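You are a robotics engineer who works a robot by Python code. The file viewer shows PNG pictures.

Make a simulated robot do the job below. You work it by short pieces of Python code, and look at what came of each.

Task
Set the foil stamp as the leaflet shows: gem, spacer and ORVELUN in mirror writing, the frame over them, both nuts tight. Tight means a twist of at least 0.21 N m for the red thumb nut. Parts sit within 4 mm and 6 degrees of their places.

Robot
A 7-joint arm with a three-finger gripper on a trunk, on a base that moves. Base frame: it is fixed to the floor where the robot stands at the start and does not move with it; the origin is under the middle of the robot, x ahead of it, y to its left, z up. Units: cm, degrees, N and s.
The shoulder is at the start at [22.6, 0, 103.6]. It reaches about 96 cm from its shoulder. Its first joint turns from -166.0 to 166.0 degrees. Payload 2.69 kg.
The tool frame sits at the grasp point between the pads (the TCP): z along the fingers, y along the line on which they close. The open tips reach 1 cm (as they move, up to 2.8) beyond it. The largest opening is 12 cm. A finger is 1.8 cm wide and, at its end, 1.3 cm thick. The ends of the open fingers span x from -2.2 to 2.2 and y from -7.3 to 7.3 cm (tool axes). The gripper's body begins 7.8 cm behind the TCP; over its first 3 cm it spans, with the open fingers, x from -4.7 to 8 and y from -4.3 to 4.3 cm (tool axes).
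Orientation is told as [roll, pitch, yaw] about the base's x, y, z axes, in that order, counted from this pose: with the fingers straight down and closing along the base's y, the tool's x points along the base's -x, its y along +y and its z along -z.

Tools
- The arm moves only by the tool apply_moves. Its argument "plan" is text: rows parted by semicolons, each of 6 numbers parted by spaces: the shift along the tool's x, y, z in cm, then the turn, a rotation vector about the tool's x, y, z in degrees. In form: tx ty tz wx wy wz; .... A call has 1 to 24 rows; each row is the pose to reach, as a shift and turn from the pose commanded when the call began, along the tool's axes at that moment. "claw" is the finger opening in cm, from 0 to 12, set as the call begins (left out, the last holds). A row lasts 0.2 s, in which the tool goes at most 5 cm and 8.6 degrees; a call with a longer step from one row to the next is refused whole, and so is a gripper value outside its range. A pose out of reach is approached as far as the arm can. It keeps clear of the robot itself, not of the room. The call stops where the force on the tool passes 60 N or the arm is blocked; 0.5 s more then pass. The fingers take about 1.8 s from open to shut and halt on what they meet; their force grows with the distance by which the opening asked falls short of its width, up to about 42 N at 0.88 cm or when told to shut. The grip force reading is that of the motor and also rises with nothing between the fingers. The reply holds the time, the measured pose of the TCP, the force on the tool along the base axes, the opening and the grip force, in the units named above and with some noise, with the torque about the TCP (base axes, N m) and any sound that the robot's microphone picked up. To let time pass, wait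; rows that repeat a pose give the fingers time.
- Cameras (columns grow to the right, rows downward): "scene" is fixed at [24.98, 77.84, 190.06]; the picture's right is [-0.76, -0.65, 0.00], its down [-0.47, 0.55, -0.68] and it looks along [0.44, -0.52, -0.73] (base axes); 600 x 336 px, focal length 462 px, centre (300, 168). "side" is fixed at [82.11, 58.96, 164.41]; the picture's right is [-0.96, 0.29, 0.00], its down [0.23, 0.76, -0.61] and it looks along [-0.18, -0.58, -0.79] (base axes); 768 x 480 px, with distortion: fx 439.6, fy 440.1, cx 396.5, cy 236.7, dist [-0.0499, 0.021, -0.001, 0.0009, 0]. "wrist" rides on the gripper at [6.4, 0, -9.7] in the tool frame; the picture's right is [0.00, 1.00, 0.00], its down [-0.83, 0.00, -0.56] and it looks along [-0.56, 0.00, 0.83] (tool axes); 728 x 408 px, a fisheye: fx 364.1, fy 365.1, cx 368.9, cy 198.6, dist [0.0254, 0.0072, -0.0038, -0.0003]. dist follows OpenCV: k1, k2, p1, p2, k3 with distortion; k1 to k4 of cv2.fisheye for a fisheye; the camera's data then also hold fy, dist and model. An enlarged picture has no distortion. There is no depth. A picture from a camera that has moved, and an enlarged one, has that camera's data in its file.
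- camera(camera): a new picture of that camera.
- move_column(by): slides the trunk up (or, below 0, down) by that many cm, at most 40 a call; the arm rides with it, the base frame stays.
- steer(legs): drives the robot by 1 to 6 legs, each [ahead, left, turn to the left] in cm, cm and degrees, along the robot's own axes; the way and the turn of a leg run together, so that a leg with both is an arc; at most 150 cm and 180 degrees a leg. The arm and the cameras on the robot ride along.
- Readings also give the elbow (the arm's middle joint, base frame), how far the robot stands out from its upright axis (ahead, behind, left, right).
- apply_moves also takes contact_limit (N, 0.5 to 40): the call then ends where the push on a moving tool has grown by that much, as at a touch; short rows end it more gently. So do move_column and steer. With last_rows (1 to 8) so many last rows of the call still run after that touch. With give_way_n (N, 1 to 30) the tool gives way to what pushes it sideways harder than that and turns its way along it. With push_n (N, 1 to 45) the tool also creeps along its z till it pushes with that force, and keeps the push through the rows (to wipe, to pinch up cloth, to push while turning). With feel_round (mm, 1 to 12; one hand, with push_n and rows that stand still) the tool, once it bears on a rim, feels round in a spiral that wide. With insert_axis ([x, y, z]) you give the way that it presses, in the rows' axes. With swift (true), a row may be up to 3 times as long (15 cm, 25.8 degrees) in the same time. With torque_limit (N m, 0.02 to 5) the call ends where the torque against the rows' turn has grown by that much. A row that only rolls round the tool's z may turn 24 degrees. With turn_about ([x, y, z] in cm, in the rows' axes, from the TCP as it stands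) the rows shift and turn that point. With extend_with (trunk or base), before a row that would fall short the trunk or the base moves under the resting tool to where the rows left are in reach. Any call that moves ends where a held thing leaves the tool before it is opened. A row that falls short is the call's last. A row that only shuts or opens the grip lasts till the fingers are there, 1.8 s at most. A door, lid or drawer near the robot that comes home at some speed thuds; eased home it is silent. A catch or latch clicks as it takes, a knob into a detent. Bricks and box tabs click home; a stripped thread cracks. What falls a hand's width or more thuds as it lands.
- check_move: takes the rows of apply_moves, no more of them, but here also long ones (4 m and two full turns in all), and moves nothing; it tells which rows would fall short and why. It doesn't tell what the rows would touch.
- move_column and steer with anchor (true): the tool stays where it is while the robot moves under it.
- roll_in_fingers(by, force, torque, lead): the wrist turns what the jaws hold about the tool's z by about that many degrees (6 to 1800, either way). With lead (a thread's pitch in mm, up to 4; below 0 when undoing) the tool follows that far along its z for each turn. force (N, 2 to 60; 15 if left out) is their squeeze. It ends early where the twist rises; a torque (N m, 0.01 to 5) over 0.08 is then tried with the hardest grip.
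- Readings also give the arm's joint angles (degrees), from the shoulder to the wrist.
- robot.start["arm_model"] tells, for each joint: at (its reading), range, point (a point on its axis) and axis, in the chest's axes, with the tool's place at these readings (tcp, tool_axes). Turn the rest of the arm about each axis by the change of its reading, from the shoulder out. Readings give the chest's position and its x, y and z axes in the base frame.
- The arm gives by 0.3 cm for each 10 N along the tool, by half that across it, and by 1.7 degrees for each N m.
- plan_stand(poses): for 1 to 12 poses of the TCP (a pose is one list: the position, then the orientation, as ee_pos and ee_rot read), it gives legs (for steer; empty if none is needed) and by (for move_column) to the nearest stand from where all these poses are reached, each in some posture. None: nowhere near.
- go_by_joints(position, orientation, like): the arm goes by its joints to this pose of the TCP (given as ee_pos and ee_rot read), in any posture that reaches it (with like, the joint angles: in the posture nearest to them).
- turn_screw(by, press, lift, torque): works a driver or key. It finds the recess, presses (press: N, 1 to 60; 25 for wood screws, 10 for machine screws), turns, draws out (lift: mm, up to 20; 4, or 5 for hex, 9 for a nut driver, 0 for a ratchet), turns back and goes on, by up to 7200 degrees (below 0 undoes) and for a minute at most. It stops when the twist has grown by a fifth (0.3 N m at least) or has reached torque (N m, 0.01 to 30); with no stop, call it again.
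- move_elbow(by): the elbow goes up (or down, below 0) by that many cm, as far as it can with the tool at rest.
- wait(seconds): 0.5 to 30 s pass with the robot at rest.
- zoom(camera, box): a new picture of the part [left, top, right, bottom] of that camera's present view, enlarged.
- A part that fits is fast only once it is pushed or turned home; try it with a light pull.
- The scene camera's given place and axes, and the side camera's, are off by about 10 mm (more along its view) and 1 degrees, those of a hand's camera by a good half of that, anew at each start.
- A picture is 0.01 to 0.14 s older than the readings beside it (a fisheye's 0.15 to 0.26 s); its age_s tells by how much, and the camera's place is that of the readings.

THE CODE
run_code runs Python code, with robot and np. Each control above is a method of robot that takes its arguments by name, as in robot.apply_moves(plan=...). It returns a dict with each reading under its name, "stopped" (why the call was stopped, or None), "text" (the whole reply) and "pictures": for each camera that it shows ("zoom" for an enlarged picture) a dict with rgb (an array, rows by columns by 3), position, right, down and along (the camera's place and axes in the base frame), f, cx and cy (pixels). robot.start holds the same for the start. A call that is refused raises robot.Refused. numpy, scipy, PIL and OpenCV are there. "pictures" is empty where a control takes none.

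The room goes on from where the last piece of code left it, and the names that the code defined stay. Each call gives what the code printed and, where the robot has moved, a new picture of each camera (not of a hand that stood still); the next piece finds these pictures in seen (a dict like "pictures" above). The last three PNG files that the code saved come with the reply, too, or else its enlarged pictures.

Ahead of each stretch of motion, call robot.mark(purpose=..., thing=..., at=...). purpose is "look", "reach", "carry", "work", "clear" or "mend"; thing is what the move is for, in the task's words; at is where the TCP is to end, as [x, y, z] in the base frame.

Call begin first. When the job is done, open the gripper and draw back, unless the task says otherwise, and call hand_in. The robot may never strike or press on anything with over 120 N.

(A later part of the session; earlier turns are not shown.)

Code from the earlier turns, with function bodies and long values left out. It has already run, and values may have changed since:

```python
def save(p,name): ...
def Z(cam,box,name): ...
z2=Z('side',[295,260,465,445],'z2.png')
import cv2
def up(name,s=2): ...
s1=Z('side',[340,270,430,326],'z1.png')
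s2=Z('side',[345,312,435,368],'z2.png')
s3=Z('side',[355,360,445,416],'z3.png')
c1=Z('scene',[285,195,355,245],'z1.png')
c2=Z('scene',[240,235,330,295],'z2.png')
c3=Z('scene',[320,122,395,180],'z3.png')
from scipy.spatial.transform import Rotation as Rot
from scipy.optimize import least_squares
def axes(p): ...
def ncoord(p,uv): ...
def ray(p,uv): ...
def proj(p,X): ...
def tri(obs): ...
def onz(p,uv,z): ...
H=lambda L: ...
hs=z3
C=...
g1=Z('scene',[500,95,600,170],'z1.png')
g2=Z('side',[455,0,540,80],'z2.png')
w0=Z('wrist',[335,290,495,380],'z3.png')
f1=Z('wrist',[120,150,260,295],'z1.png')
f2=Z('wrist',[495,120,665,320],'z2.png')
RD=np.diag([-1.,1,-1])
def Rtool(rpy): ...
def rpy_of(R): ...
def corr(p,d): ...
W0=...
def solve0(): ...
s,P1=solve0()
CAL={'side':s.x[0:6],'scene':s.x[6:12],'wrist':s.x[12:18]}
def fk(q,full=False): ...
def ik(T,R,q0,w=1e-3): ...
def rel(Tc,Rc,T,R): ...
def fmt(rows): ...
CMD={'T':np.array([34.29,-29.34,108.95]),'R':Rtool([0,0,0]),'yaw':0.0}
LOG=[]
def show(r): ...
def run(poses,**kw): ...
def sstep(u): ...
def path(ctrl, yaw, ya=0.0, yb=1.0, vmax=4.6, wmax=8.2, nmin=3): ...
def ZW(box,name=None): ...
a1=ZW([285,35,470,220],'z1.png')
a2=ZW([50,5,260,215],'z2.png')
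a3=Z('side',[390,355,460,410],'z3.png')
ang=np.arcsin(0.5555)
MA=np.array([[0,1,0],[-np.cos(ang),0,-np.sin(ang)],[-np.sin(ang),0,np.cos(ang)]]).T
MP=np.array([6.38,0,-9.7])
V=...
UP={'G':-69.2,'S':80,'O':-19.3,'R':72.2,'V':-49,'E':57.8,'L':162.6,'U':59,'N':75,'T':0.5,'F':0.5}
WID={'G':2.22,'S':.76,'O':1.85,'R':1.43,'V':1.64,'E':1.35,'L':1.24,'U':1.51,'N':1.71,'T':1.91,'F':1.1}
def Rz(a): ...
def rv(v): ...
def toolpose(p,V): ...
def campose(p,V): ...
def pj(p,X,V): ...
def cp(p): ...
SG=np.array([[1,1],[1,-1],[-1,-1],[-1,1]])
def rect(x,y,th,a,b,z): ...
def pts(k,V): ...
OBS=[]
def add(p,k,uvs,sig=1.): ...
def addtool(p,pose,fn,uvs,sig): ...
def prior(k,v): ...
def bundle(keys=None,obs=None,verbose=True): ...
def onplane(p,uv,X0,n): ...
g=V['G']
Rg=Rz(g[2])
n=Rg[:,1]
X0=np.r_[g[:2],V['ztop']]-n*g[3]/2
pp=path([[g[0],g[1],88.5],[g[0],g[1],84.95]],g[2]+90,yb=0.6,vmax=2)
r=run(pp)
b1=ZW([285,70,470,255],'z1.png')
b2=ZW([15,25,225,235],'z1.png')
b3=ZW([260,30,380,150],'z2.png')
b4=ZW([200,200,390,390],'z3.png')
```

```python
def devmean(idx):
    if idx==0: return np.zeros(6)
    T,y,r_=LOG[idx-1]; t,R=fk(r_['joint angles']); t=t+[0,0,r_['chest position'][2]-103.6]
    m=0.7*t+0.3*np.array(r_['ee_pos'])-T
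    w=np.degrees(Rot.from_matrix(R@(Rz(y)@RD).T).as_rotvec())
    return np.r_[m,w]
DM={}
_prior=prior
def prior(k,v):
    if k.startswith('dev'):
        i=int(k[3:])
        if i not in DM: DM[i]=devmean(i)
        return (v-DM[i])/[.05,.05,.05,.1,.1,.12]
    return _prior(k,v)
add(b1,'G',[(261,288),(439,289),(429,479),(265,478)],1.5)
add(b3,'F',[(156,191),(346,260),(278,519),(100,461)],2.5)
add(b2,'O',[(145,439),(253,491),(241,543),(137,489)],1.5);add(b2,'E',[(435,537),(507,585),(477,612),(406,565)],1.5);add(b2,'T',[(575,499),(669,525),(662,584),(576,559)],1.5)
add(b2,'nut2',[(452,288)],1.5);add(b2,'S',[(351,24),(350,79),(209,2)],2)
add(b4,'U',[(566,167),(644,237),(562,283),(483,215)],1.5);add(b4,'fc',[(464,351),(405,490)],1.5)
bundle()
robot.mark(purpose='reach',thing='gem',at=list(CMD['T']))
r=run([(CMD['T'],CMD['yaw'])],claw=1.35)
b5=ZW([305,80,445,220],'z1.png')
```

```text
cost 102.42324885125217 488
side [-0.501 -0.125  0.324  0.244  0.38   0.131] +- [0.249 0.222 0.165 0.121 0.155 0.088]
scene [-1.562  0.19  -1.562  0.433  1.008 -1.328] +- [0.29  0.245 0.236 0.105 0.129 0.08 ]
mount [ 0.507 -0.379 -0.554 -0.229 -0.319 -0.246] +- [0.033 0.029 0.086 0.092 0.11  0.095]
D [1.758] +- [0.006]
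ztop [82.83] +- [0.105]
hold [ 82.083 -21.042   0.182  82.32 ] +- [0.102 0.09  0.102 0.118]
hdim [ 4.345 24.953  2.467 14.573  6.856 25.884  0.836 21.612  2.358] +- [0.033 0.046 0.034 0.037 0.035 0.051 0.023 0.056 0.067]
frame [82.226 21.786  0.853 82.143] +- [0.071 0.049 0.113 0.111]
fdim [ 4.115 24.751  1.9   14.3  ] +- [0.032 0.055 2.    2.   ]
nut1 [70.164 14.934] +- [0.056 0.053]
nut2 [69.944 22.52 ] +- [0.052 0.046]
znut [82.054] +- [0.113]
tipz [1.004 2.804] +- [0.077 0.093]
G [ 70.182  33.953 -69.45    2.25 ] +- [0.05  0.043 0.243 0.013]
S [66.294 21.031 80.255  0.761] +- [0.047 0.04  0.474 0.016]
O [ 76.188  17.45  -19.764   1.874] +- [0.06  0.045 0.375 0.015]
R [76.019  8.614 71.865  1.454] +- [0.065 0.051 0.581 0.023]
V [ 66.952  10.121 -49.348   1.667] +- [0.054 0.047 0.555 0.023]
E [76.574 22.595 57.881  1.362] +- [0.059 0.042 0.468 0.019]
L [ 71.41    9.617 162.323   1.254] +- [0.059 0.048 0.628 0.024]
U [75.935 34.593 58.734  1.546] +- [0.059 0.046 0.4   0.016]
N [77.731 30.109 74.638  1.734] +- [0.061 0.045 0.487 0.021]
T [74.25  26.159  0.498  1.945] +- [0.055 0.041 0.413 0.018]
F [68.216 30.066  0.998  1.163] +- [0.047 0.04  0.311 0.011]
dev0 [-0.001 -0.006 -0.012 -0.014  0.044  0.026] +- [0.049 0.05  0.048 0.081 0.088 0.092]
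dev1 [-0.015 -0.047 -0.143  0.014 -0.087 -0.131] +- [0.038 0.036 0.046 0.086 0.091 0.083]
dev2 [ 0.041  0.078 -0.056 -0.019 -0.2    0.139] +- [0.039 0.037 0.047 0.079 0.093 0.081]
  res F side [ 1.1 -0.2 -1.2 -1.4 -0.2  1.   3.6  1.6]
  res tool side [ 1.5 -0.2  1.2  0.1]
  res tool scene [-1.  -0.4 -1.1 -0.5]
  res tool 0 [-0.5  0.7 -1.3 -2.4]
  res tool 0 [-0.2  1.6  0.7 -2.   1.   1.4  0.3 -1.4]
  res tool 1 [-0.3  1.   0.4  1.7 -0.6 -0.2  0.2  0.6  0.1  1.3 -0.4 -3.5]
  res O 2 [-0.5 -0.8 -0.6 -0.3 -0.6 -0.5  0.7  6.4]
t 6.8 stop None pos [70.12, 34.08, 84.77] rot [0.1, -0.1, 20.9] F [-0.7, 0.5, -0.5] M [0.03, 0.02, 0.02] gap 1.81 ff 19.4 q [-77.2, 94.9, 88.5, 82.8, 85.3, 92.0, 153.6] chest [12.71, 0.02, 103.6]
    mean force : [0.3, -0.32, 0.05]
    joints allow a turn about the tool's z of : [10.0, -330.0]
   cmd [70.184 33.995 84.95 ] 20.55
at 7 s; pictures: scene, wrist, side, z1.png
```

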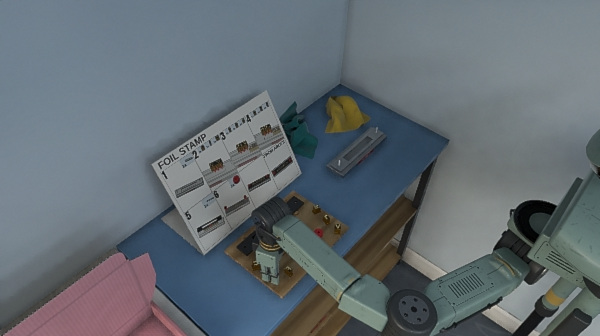

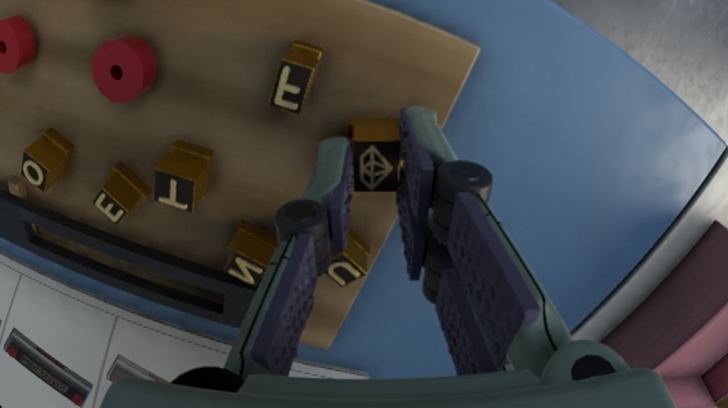

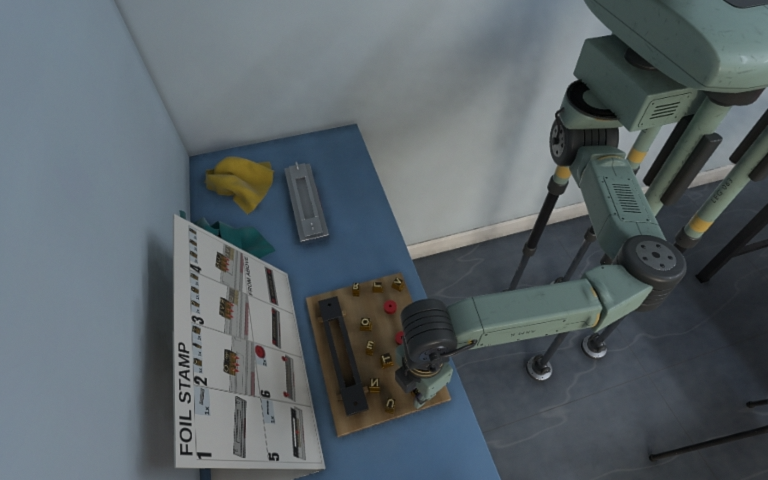

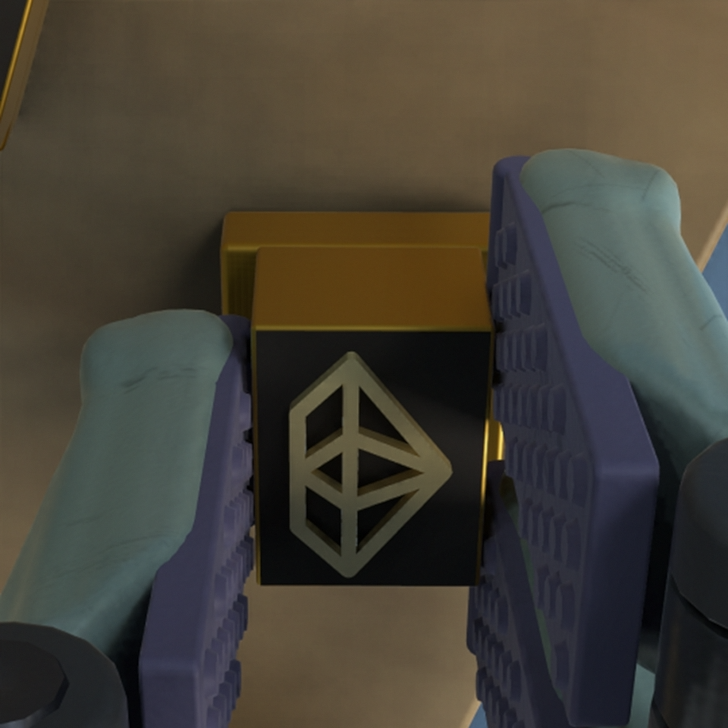

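```python
robot.mark(purpose='carry',thing='gem',at=[82.1,-27.1,85.9])
T=CMD['T']
pp=path([[T[0],T[1],90],[T[0]+1,T[1]-6,94],[80.5,-20,95],[82.1,-27.0,92],[82.1,-27.0,88]],90.2,ya=0.04,yb=0.9)
print(len(pp))
r=run(pp)
d1=ZW([270,10,480,220],'z1.png')
d2=ZW([280,190,470,380],'z2.png')
d3=Z('side',[270,150,340,245],'z3.png');d3['cam']='side'
```

```text
18
t 9.6 stop stopped in row 12: the held thing left the tool; the commanded pose is now the measured one pos [78.15, -7.72, 94.65] rot [0.4, -0.1, 74.4] F [0.7, -0.1, 0.1] M [0.06, 0.0, -0.02] gap 1.32 ff 0.0 q [-36.1, 108.8, 88.8, 84.4, 71.3, 93.3, 56.5] chest [12.71, 0.02, 103.6]
    joints allow a turn about the tool's z of : [110.0, -230.0]
    heard : thud
    stopped in row 12 : the held thing left the tool; the commanded pose is now the measured one
   cmd [78.15 -7.72 94.65] 90.2
at 10 s; pictures: scene, wrist, side, z1.png, z2.png, z3.png
```

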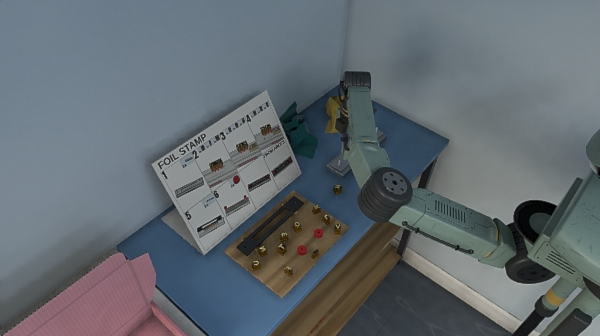

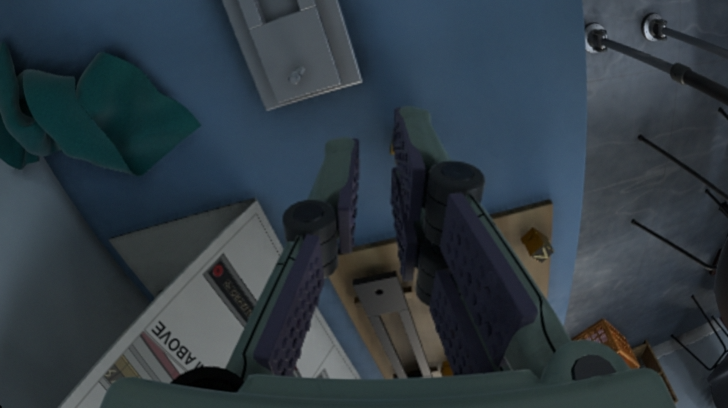

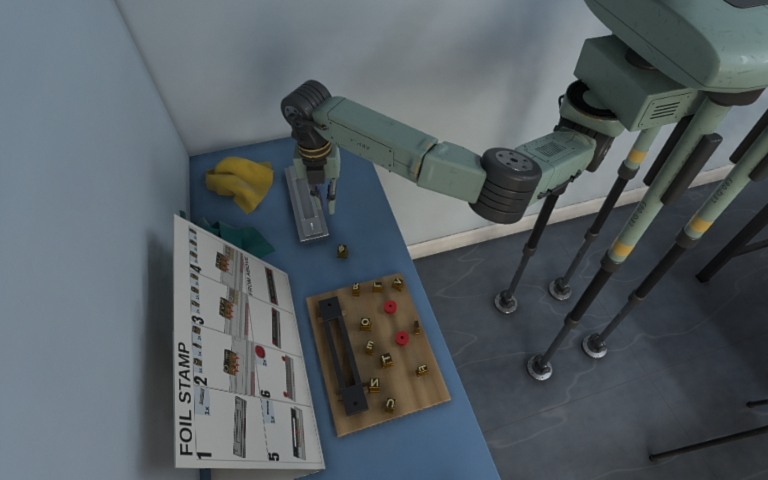

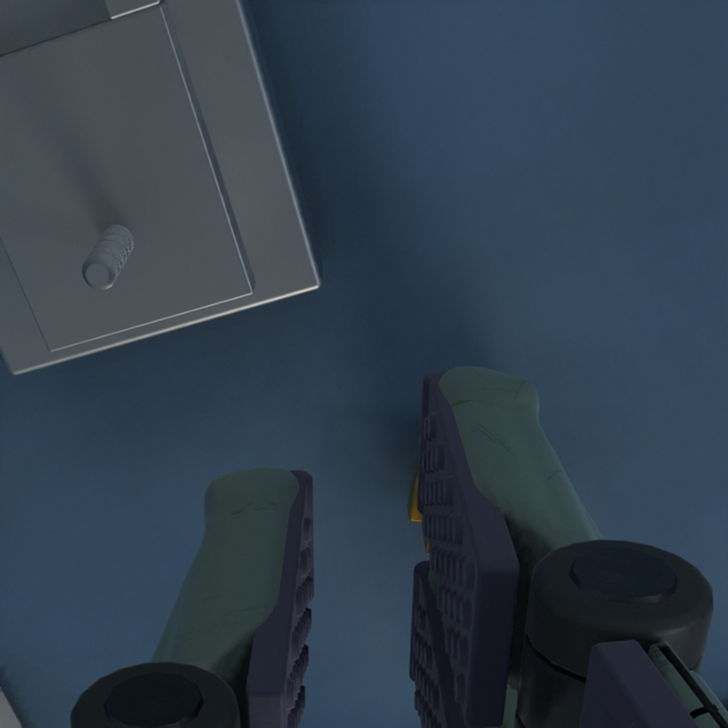

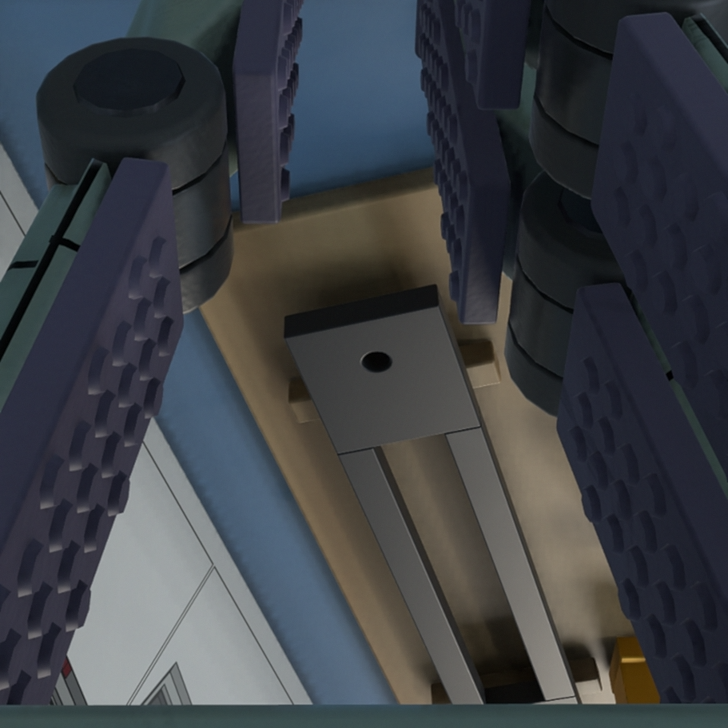

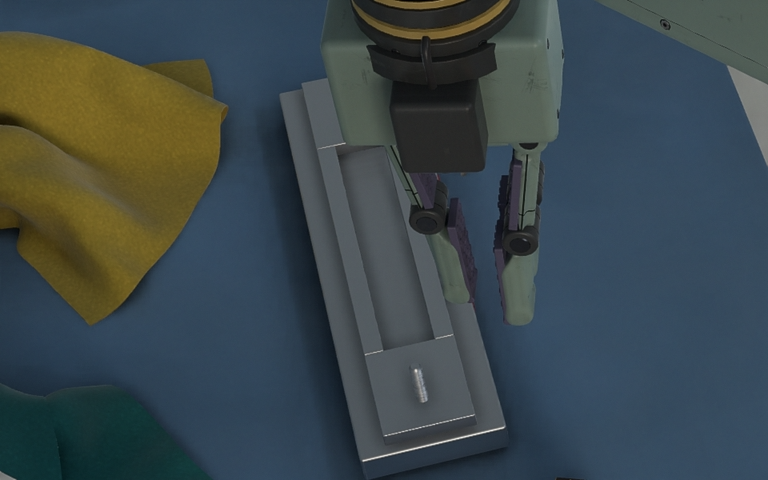

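```python
e1=Z('side',[315,235,370,270],'z1.png');e1['cam']='side'
e2=Z('scene',[315,176,360,202],'z2.png');e2['cam']='scene'
print(r['text'])
t,R=fk(r['joint angles']);print(t,rpy_of(R))
CMD['T']=0.5*(t+np.array(r['ee_pos']));CMD['yaw']=74.2;CMD['R']=R
LOG[-1]=(CMD['T'].copy(),74.2,LOG[-1][2])
for p in (d1,d2): p['T']=CMD['T'].copy();p['yaw']=74.2
e3=ZW([305,80,445,220],'z3.png')
def intool(p,uv,axis,val):
    o=MP+V['mount'][:3];d=rv(V['mount'][3:])@MA@np.array([(uv[0]-p['cx'])/p['f'],(uv[1]-p['cy'])/p['f'],1]);return o+d*(val-o[axis])/d[axis]
for nm,p,L in [('open',b1,[((543,168),2.2),((655,392),2.2),((185,285),.9),((113,540),.9)]),('grip',b5,[((493,163),2.2),((597,472),2.2),((251,319),.9),((197,670),.9)])]:
    for uv,x in L: print(nm,intool(p,uv,0,x))
```

```text
t: 9.6
ee_pos: [78.15, -7.72, 94.65]
ee_rot: [0.4, -0.1, 74.4]
contact_force: [0.7, -0.1, 0.1]
moment: [0.06, 0.0, -0.02]
finger_gap: 1.32
finger_force: 0.0
joint angles: [-36.1, 108.8, 88.8, 84.4, 71.3, 93.3, 56.5]
elbow: [52.09, 17.27, 115.34]
joints allow a turn about the tool's z of: [110.0, -230.0]
trunk travel left (down, up): [-61.3, 0.0]
robot x, y, heading: [-0.05, 0.31, -0.3]
stands out: [83.4, 30.6, 30.6, 30.6]
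chest position: [12.71, 0.02, 103.6]
chest axes: [[1.0, 0.0001, 0.0], [-0.0001, 1.0, 0.0], [0.0, 0.0, 1.0]]
heard: thud
stopped in row 12: the held thing left the tool; the commanded pose is now the measured one
[78.154 -7.58  94.698] [ 0.35  -0.131 74.515]
open [2.2   1.826 2.752]
open [ 2.2    2.006 -1.817]
open [ 0.9   -1.811  2.813]
open [ 0.9   -1.973 -1.819]
grip [2.2   0.882 2.669]
grip [ 2.2    1.069 -1.946]
grip [ 0.9   -0.93   2.773]
grip [ 0.9   -1.082 -1.924]
at 10 s; pictures: z1.png, z2.png, z3.png
```

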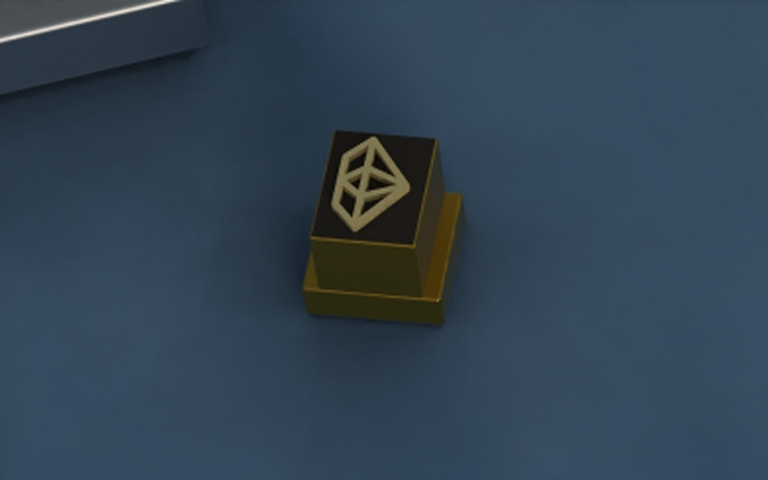

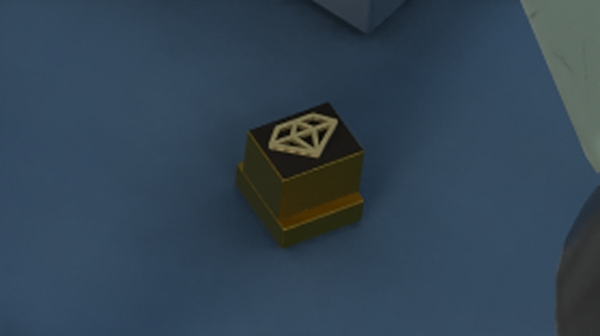

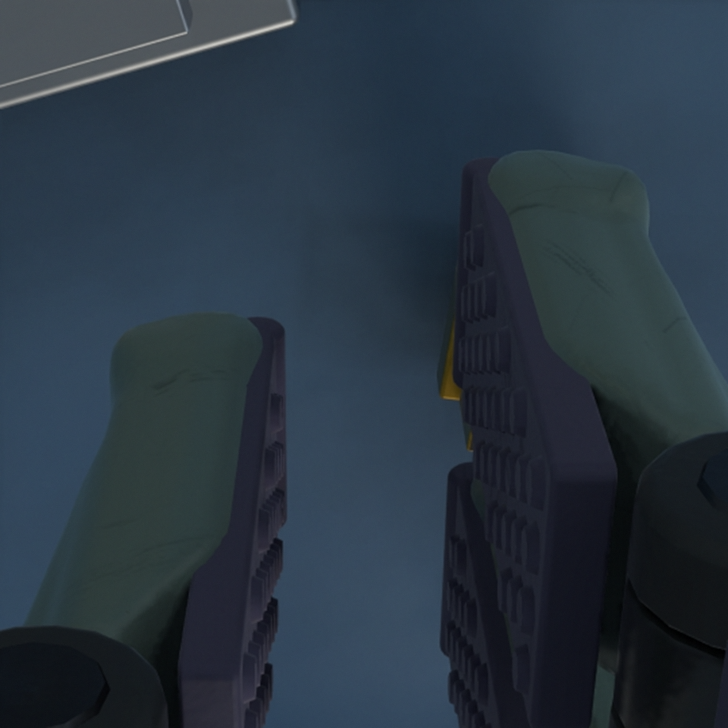

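```python
UP['G2']=-20
X=np.array([tri([(cp(e1),a),(cp(e2),b)])[0] for a,b in [((335,130),(328,102)),((438,139),(363,151)),((414,246),(283,180)),((311,237),(249,131))]]);print(X)
V['G2']=np.r_[X.mean(0)[:2],-20,X.mean(0)[2]]
_pts=pts
def pts(k,V):
    if k=='G2': return rect(*V[k][:3],V['D'][0],V['G'][3],V[k][3])
    return _pts(k,V)
add(e1,'G2',[(335,130),(438,139),(414,246),(311,237)],1.5);add(e2,'G2',[(328,102),(363,151),(283,180),(249,131)],1.5)
V['dev4']=devmean(4)
add(d1,'hplate',[(252,292),(51,351)],1.2);add(d1,'hbase',[(320,287),(13,374)],1.5);add(d1,'hseam',[(160,3)],1.5);add(d1,'hslot',[(111,18)],1.5);add(d1,'stud',[(97,275)],1.5)
add(d2,'fc',[(285,338),(439,305)],1.5);add(d2,'fh',[(376,361)],1.2);add(d2,'fw',[(372,448),(446,434),(543,702)],1.5)
bundle()
```

```text
[[76.996 -4.05  82.032]
 [75.366 -3.313 82.086]
 [76.257 -1.28  82.048]
 [77.867 -2.009 81.994]]
cost 108.77447904698295 536
side [-0.463 -0.095  0.336  0.252  0.347  0.094] +- [0.227 0.206 0.136 0.112 0.133 0.083]
scene [-1.488  0.226 -1.552  0.447  0.962 -1.363] +- [0.25  0.23  0.196 0.095 0.103 0.076]
mount [ 0.508 -0.38  -0.556 -0.231 -0.315 -0.275] +- [0.031 0.026 0.085 0.085 0.092 0.083]
D [1.757] +- [0.006]
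ztop [82.842] +- [0.099]
hold [ 82.122 -20.98    0.223  82.357] +- [0.063 0.053 0.09  0.104]
hdim [ 4.329 24.945  2.479 14.574  6.848 25.886  0.834 21.617  2.401] +- [0.024 0.036 0.03  0.031 0.028 0.04  0.023 0.041 0.057]
frame [82.226 21.815  0.87  82.155] +- [0.047 0.043 0.097 0.101]
fdim [ 4.122 24.743  2.102 14.749] +- [0.028 0.041 0.059 0.091]
nut1 [70.176 14.954] +- [0.041 0.048]
nut2 [69.95  22.538] +- [0.041 0.044]
znut [82.066] +- [0.106]
tipz [1.003 2.805] +- [0.077 0.093]
G [ 70.178  33.968 -69.403   2.248] +- [0.043 0.041 0.239 0.011]
S [66.302 21.048 80.303  0.76 ] +- [0.037 0.038 0.472 0.016]
O [ 76.196  17.476 -19.715   1.873] +- [0.041 0.04  0.373 0.015]
R [76.035  8.642 71.911  1.454] +- [0.042 0.042 0.58  0.023]
V [ 66.97   10.14  -49.298   1.666] +- [0.038 0.041 0.554 0.023]
E [76.577 22.619 57.93   1.361] +- [0.043 0.039 0.467 0.019]
L [ 71.427   9.641 162.375   1.253] +- [0.039 0.041 0.628 0.024]
U [75.928 34.612 58.783  1.545] +- [0.048 0.043 0.398 0.016]
N [77.727 30.132 74.689  1.733] +- [0.047 0.042 0.485 0.021]
T [74.251 26.18   0.546  1.944] +- [0.042 0.039 0.411 0.018]
F [68.216 30.08   1.045  1.162] +- [0.04  0.039 0.308 0.011]
dev0 [ 0.024  0.001 -0.007 -0.004  0.001  0.049] +- [0.048 0.047 0.047 0.077 0.079 0.08 ]
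dev1 [-0.013 -0.033 -0.14   0.012 -0.091 -0.117] +- [0.037 0.036 0.042 0.085 0.091 0.075]
dev2 [ 0.042  0.092 -0.051 -0.018 -0.209  0.156] +- [0.037 0.036 0.042 0.077 0.091 0.073]
G2 [ 76.646  -2.628 -23.034  82.064] +- [0.047 0.056 0.471 0.11 ]
dev4 [-0.026 -0.007 -0.     0.168  0.317  0.269] +- [0.044 0.046 0.042 0.086 0.095 0.082]
  res F side [ 1.1 -0.2 -1.2 -1.4 -0.2  1.   3.6  1.6]
  res tool side [ 2.4 -0.4  2.  -0.1]
  res tool scene [-0.5 -0.1 -0.6 -0.2]
  res tool 0 [-0.7  0.5 -1.6 -2.6]
  res tool 0 [-0.6  1.9  0.3 -1.8  0.6  1.6 -0.1 -1.3]
  res tool 1 [-0.5  0.9  0.1  1.6 -0.9 -0.1 -0.1  0.7 -0.3  1.4 -0.8 -3.5]
  res O 2 [-0.5 -0.8 -0.6 -0.2 -0.6 -0.4  0.7  6.4]
at 10 s; pictures: none, as the robot has not moved
```

```python
def meas(r):
    t,R=fk(r['joint angles']); t=t+[0,0,r['chest position'][2]-103.6]; return 0.65*t+0.35*np.array(r['ee_pos']),R
def resync(r):
    CMD['T'],CMD['R']=meas(r); y=rpy_of(CMD['R'])[2]; CMD['yaw']=(y+45)%360-45
def run(poses,**kw):
    rows=[rel(CMD['T'],CMD['R'],T,Rtool([0,0,y])) for T,y in poses]
    r=robot.apply_moves(plan=fmt(rows),**kw)
    if r['stopped']: resync(r)
    else: CMD['T']=np.array(poses[-1][0],float);CMD['yaw']=poses[-1][1]; CMD['R']=Rtool([0,0,CMD['yaw']])
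    LOG.append((CMD['T'].copy(),CMD['yaw'],{k:v for k,v in r.items() if k!='pictures'}))
    show(r); return r
def show(r):
    t,R=meas(r)
    print('t',r['t'],'stop',r['stopped'],'\n  meas',t,rpy_of(R),'cmd',CMD['T'],round(CMD['yaw'],2),'\n  F',r['contact_force'],'M',r['moment'],'gap',r['finger_gap'],'ff',r['finger_force'],'q',r['joint angles'],'chest z',r['chest position'][2])
    for k in r:
        if k not in ('t','stopped','ee_pos','ee_rot','contact_force','moment','finger_gap','finger_force','joint angles','text','pictures','elbow','trunk travel left (down, up)','robot x, y, heading','stands out','chest position','chest axes') and not k.startswith(('joints allow','stopped in')): print('   ',k,':',r[k])
CMD['T'],CMD['R']=toolpose(d1,V)
g=V['G2']
robot.mark(purpose='mend',thing='gem',at=[g[0],g[1],83.65])
pp=path([[g[0],g[1],92],[g[0],g[1],88],[g[0],g[1],83.65]],g[2]+90,yb=0.6,vmax=2.6)
r=run(pp,claw=3.4)
b1=ZW([285,70,470,255],'z1.png')
e1=Z('side',[315,232,370,267],'z2.png');e1['cam']='side'
```

```text
t 11.8 stop None 
  meas [76.728 -2.576 83.499] [-0.056  0.036 67.   ] cmd [76.646 -2.628 83.65 ] 66.97 
  F [-0.7, 0.8, -0.2] M [-0.02, -0.03, 0.02] gap 3.45 ff 0.0 q [-44.2, 100.4, 94.7, 94.0, 79.9, 84.6, 64.1] chest z 103.6
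at 12 s; pictures: scene, wrist, side, z1.png, z2.png
```

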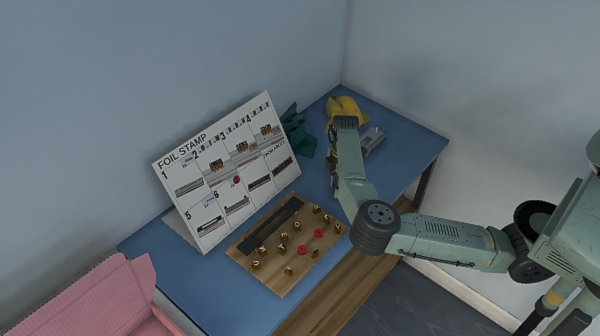

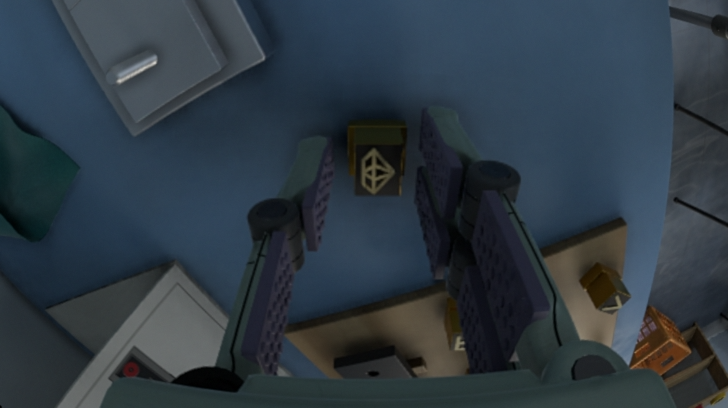

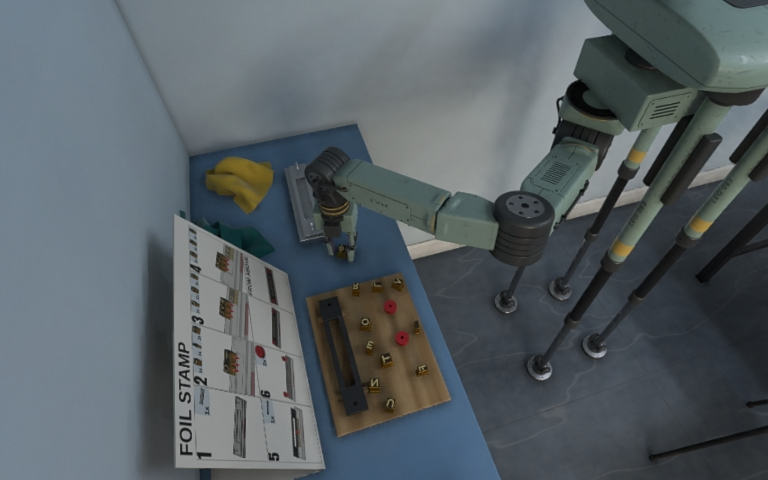

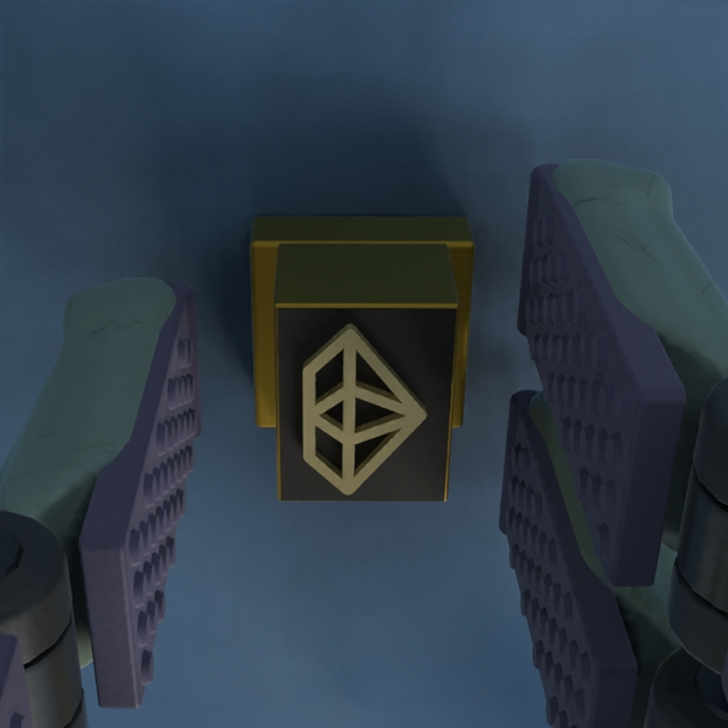

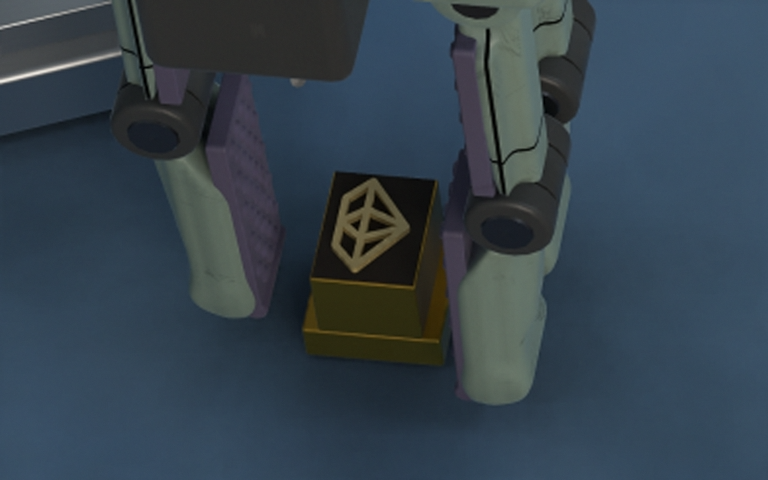

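```python
V['dev5']=devmean(5)
add(b1,'G2',[(274,306),(459,307),(447,501),(278,500)],1.5)
addtool(e1,b1,lambda V:[(-.9,-1.7,V['tipz'][1]),(.9,-1.7,V['tipz'][1]),(-2.2,1.7,V['tipz'][1])],[(267,318),(285,233),(456,398)],2.5)
b2=ZW([90,0,280,150],'z1.png')
bundle(verbose=False)
T,R=toolpose(b1,V);g=V['G2'];print(V['tipz'],V['mount'],g,R.T@(np.r_[g[:2],g[3]]-T))
dep=V['tipz'][1]-(R.T@(np.r_[g[:2],g[3]]-T))[2];print('depth',dep)
if dep<1.45:
    r=run([(CMD['T'],CMD['yaw'])],claw=0.8)
    b5=ZW([305,80,445,220],'z2.png')
```

```text
cost 112.49533085296301 556
[1.003 2.82 ] [ 0.512 -0.379 -0.563 -0.235 -0.3   -0.246] [ 76.628  -2.678 -23.019  82.025] [0.179 0.057 1.489]
depth 1.3308698837026587
t 12.8 stop None 
  meas [76.724 -2.576 83.502] [-0.056  0.036 67.   ] cmd [76.646 -2.628 83.65 ] 66.97 
  F [-0.1, 0.1, 0.8] M [-0.04, 0.0, 0.01] gap 1.79 ff 36.4 q [-44.2, 100.4, 94.7, 94.0, 79.9, 84.6, 64.1] chest z 103.6
    mean force : [-0.6, 0.3, 0.17]
at 13 s; pictures: scene, wrist, side, z1.png, z2.png
```

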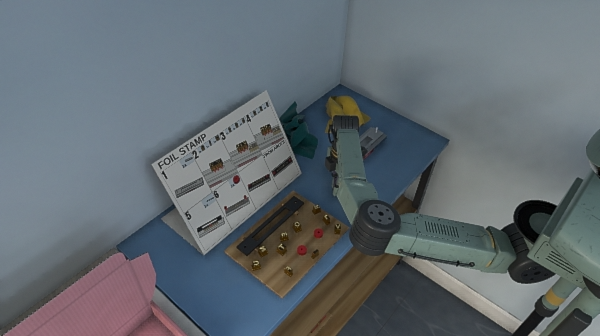

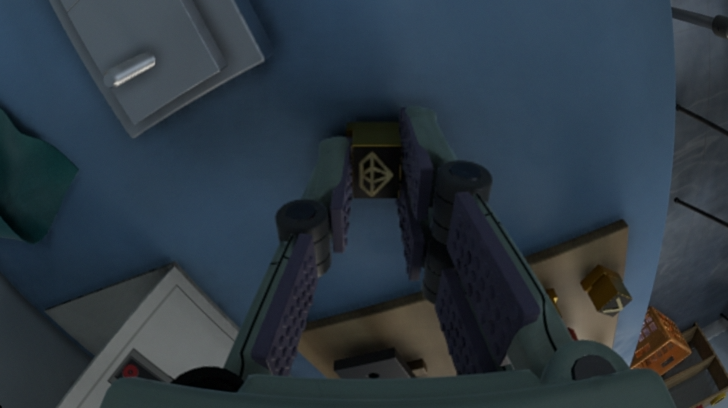

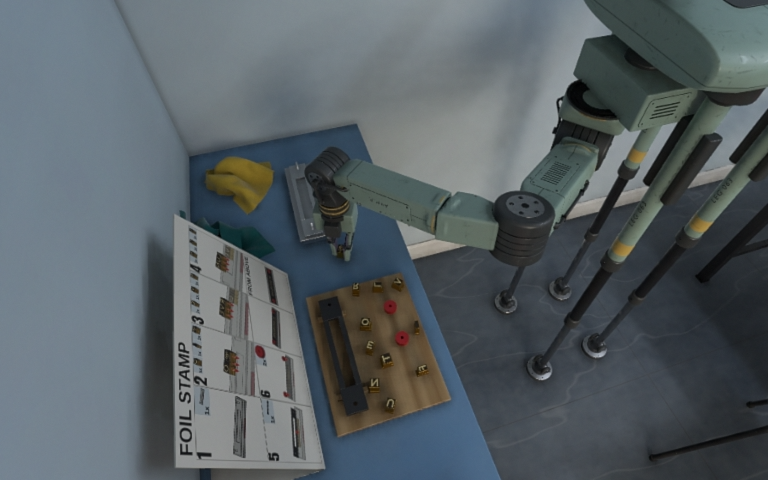

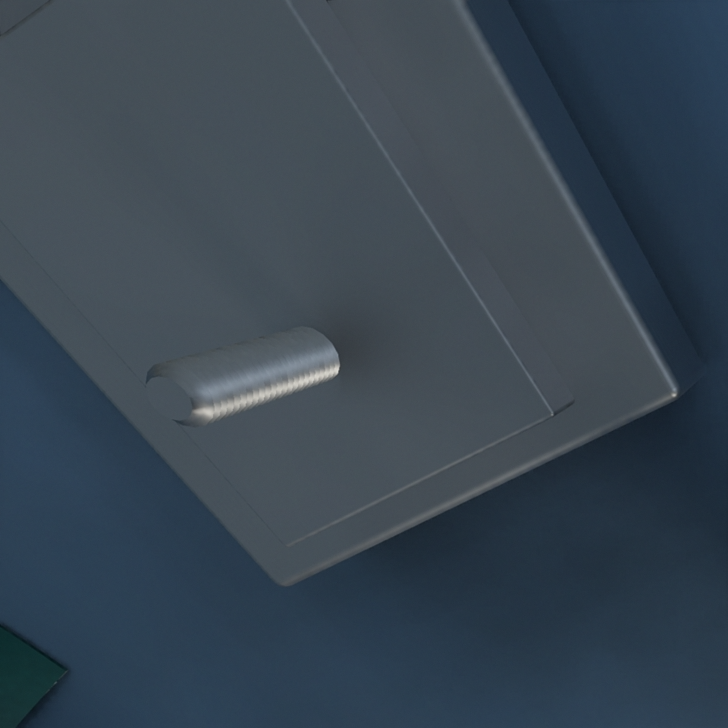

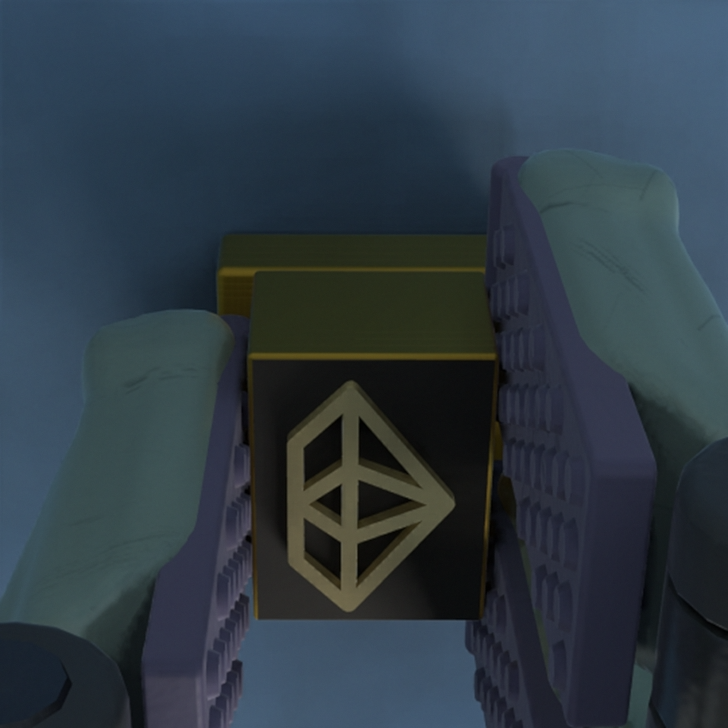

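```python
add(b2,'hplate',[(554,415),(289,545)],1.5);add(b2,'hbase',[(678,396),(283,589)],2);add(b2,'stud',[(169,399)],2)
robot.mark(purpose='carry',thing='gem',at=[82.1,-27.0,85.3])
T=CMD['T']
pp=path([[T[0],T[1],88],[T[0]+.3,T[1]-4,90.8],[81,-22,90.8],[82.1,-26.75,89.5],[82.1,-26.75,87.2]],90.2,ya=0.08,yb=0.85,vmax=3.8)
print(len(pp))
r=run(pp)
d1=ZW([270,0,480,210],'z1.png')
d2=ZW([305,80,445,220],'z2.png')
d3=Z('side',[275,160,325,205],'z3.png');d3['cam']='side'
```

```text
11
t 15.3 stop None 
  meas [ 82.061 -26.797  87.075] [-0.115 -0.025 89.887] cmd [ 82.1  -26.75  87.2 ] 90.2 
  F [0.2, 0.6, -0.8] M [0.0, -0.01, -0.01] gap 1.79 ff 36.0 q [-6.2, 101.6, 97.6, 61.2, 76.3, 89.0, 36.0] chest z 103.6
at 15 s; pictures: scene, wrist, side, z1.png, z2.png, z3.png
```

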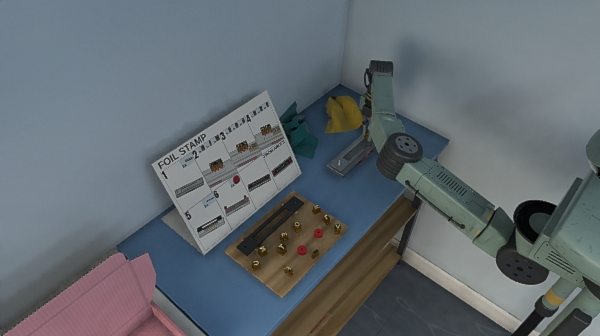

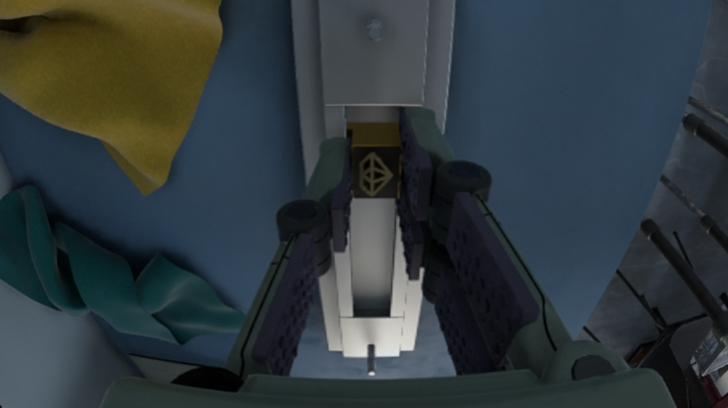

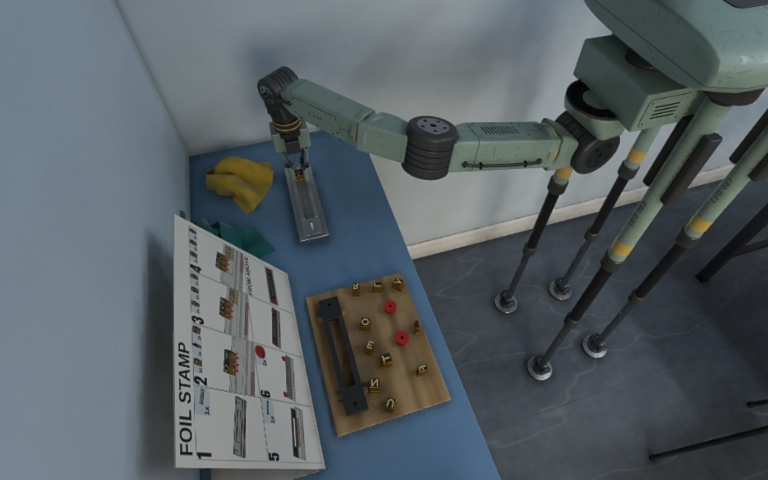

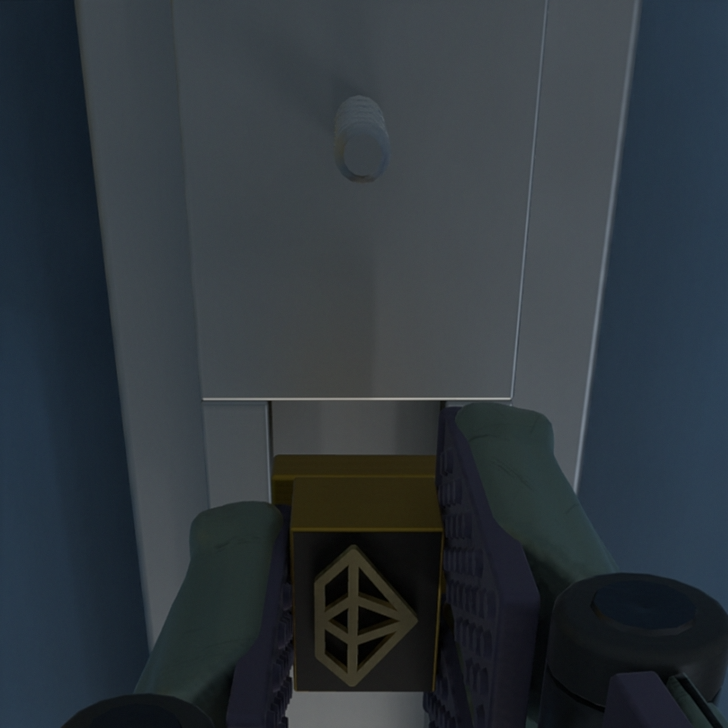

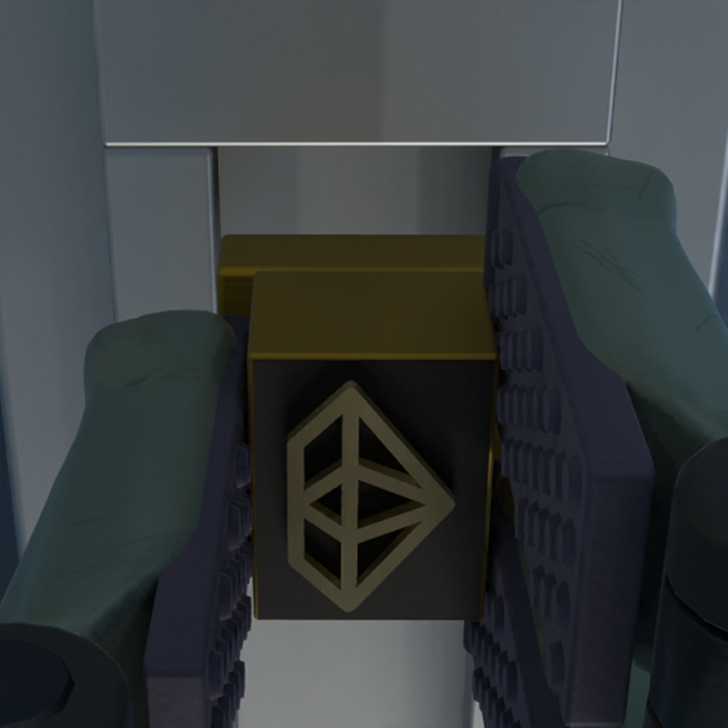

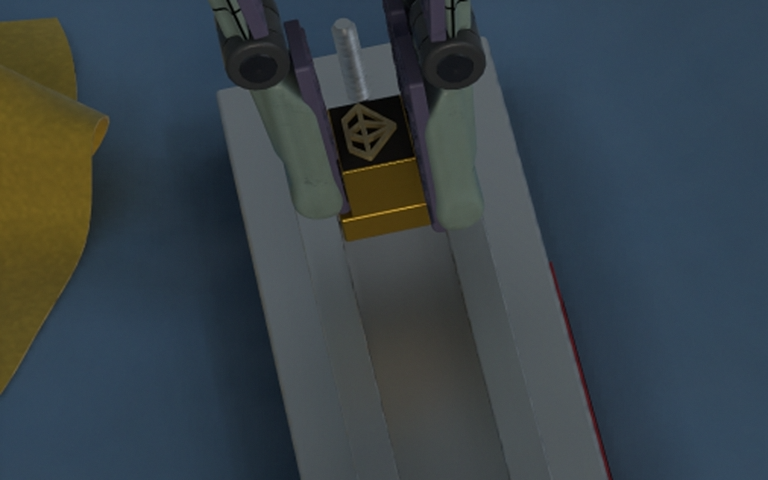

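```python
d4=ZW([315,275,430,390],'z1.png')
d5=ZW([315,55,435,175],'z2.png')
```

```text
at 15 s; pictures: z1.png, z2.png
```

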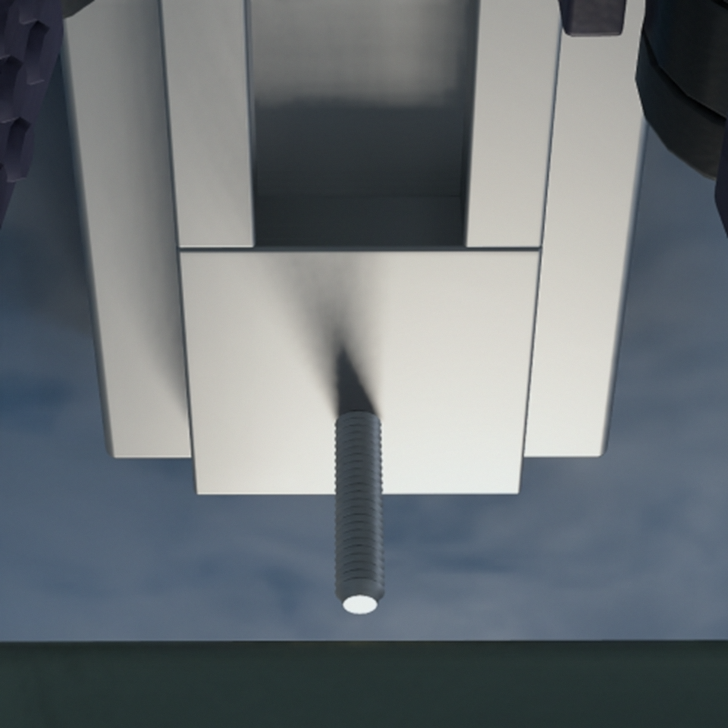

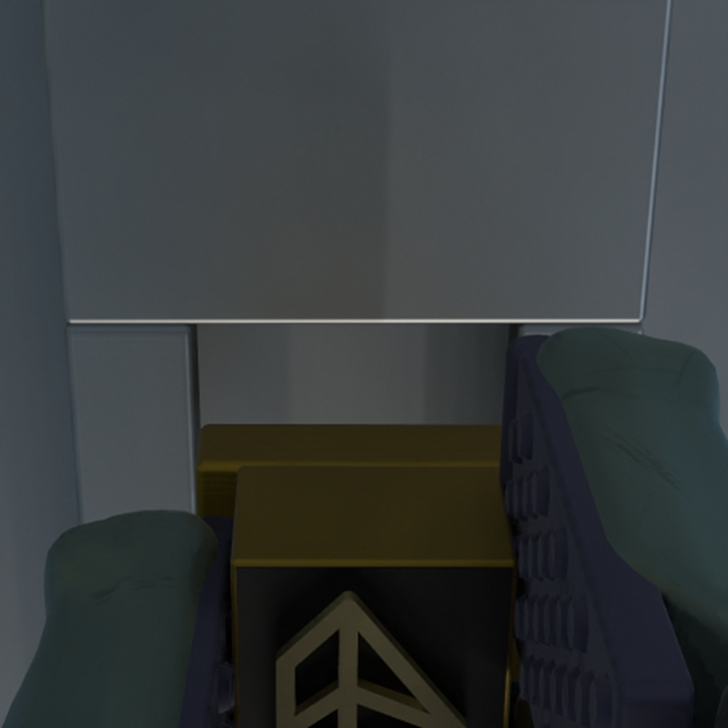

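```python
V['dev7']=devmean(7)
add(d4,'hslot',[(254,248),(467,248)],1.5);add(d4,'hseam',[(178,248),(542,248)],1.5);add(d4,'hplate',[(195,495),(520,494)],1.5);add(d4,'hbase',[(108,459),(606,457)],2);add(d4,'stud',[(360,604)],1.5)
add(d5,'hslot',[(193,324),(518,323)],1.5);add(d5,'hseam',[(65,324),(647,323)],1.5);add(d1,'stud',[(362,155)],1.5)
V['hG']=np.array([0.18,0,1.5,0,0,0.])
def heldpts(h,w,D=None,dz=0):
    D=D or V['D'][0]
    return np.c_[SG*[w/2,D/2],np.full(4,dz)]@rv(h[3:6]).T+h[:3]
addtool(d2,d2,lambda V:heldpts(V['hG'],V['G'][3],V['D'][0]),[(499,358),(248,357),(254,619),(484,620)],1.5)
addtool(d3,d2,lambda V:heldpts(V['hG'],V['G'][3],V['D'][0]),[(402,95),(328,108),(342,172),(417,159)],1.5)
_prior2=prior
def prior(k,v):
    if k[0]=='h' and len(k)==2: return v[3:]/0.5
    return _prior2(k,v)
bundle()
def inholder(X):
    h=V['hold'];return (np.atleast_2d(X)-[h[0],h[1],h[3]])@Rz(h[2])
T,R=toolpose(d2,V)
print(inholder(heldpts(V['hG'],V['G'][3],2.39,2.29)@R.T+T))
```

```text
cost 141.77810175665616 619
side [-0.441 -0.27   0.29   0.165  0.343  0.12 ] +- [0.202 0.195 0.124 0.106 0.114 0.075]
scene [-1.349  0.121 -1.635  0.408  0.92  -1.332] +- [0.228 0.214 0.18  0.085 0.091 0.07 ]
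mount [ 0.561 -0.381 -0.582 -0.206 -0.376 -0.265] +- [0.025 0.023 0.084 0.072 0.081 0.07 ]
D [1.766] +- [0.005]
ztop [82.823] +- [0.092]
hold [ 82.117 -21.04    0.232  82.291] +- [0.035 0.036 0.066 0.092]
hdim [ 4.352 24.961  2.47  14.577  6.869 25.909  0.82  21.582  2.408] +- [0.013 0.029 0.016 0.021 0.022 0.032 0.016 0.029 0.018]
frame [82.218 21.786  0.846 82.146] +- [0.039 0.035 0.083 0.093]
fdim [ 4.127 24.752  2.107 14.753] +- [0.028 0.037 0.058 0.093]
nut1 [70.158 14.919] +- [0.034 0.043]
nut2 [69.932 22.506] +- [0.036 0.04 ]
znut [82.045] +- [0.1]
tipz [1.001 2.877] +- [0.077 0.088]
G [ 70.162  33.945 -69.407   2.254] +- [0.039 0.036 0.232 0.008]
S [66.279 21.016 80.352  0.761] +- [0.032 0.033 0.466 0.016]
O [ 76.184  17.437 -19.742   1.875] +- [0.033 0.033 0.37  0.015]
R [76.021  8.601 71.915  1.455] +- [0.03  0.034 0.573 0.023]
V [ 66.947  10.105 -49.33    1.667] +- [0.03  0.034 0.556 0.023]
E [76.567 22.584 57.899  1.363] +- [0.036 0.033 0.465 0.019]
L [ 71.408   9.603 162.36    1.253] +- [0.03  0.034 0.622 0.024]
U [75.92  34.589 58.761  1.548] +- [0.043 0.037 0.392 0.016]
N [77.72  30.102 74.674  1.735] +- [0.042 0.036 0.48  0.021]
T [74.239 26.149  0.506  1.946] +- [0.037 0.033 0.411 0.018]
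F [68.197 30.054  1.016  1.163] +- [0.036 0.034 0.306 0.011]
dev0 [ 0.008 -0.008 -0.025 -0.019  0.098  0.019] +- [0.045 0.046 0.047 0.074 0.08  0.072]
dev1 [-0.008 -0.041 -0.17   0.046 -0.076 -0.101] +- [0.036 0.034 0.04  0.087 0.092 0.069]
dev2 [ 0.054  0.087 -0.089  0.003 -0.19   0.162] +- [0.036 0.034 0.035 0.075 0.087 0.067]
G2 [ 76.638  -2.703 -23.019  82.001] +- [0.029 0.031 0.285 0.091]
dev4 [-0.049 -0.039 -0.018  0.141  0.337  0.269] +- [0.034 0.035 0.042 0.088 0.095 0.075]
dev5 [ 0.103  0.052 -0.097 -0.076 -0.13   0.009] +- [0.028 0.028 0.038 0.097 0.109 0.098]
dev7 [-0.044 -0.002 -0.091  0.207 -0.092 -0.233] +- [0.037 0.039 0.039 0.104 0.086 0.07 ]
hG [ 0.095 -0.014  1.475  0.062 -0.084  0.089] +- [0.026 0.015 0.09  0.422 0.397 0.257]
  res F side [ 1.  -0.2 -1.1 -1.5 -0.1  0.9  3.4  1.6]
  res tool side [1.8 0.1 1.4 0.3]
  res tool scene [-1.6  0.  -1.7 -0.1]
  res tool 0 [ 2.5  2.9  1.4 -1.1]
  res tool 0 [-2.   4.2 -0.9 -0.2 -0.5  3.  -1.1 -0.4]
  res tool 1 [ 1.2  0.1  1.7 -0.2 -1.8  0.1 -0.9 -0.4 -1.  -0.2 -1.3 -5.9]
  res O 2 [-0.4 -0.9 -0.5 -0.3 -0.6 -0.4  0.8  6.5]
  res tool side [ 1.2 -1.7  3.1 -1.7 -3.5 -1.2]
  res tool 7 [-2.1  0.3  1.9  0.5  1.4 -0.2 -3.6 -0.6]
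  res tool side [-0.1 -0.8  1.1  0.7  1.8 -0.6  0.4 -2.5]
[[-1.264 -6.91   1.044]
 [ 1.126 -6.924  1.05 ]
 [ 1.14  -4.67   1.062]
 [-1.25  -4.656  1.055]]
at 15 s; pictures: none, as the robot has not moved
```

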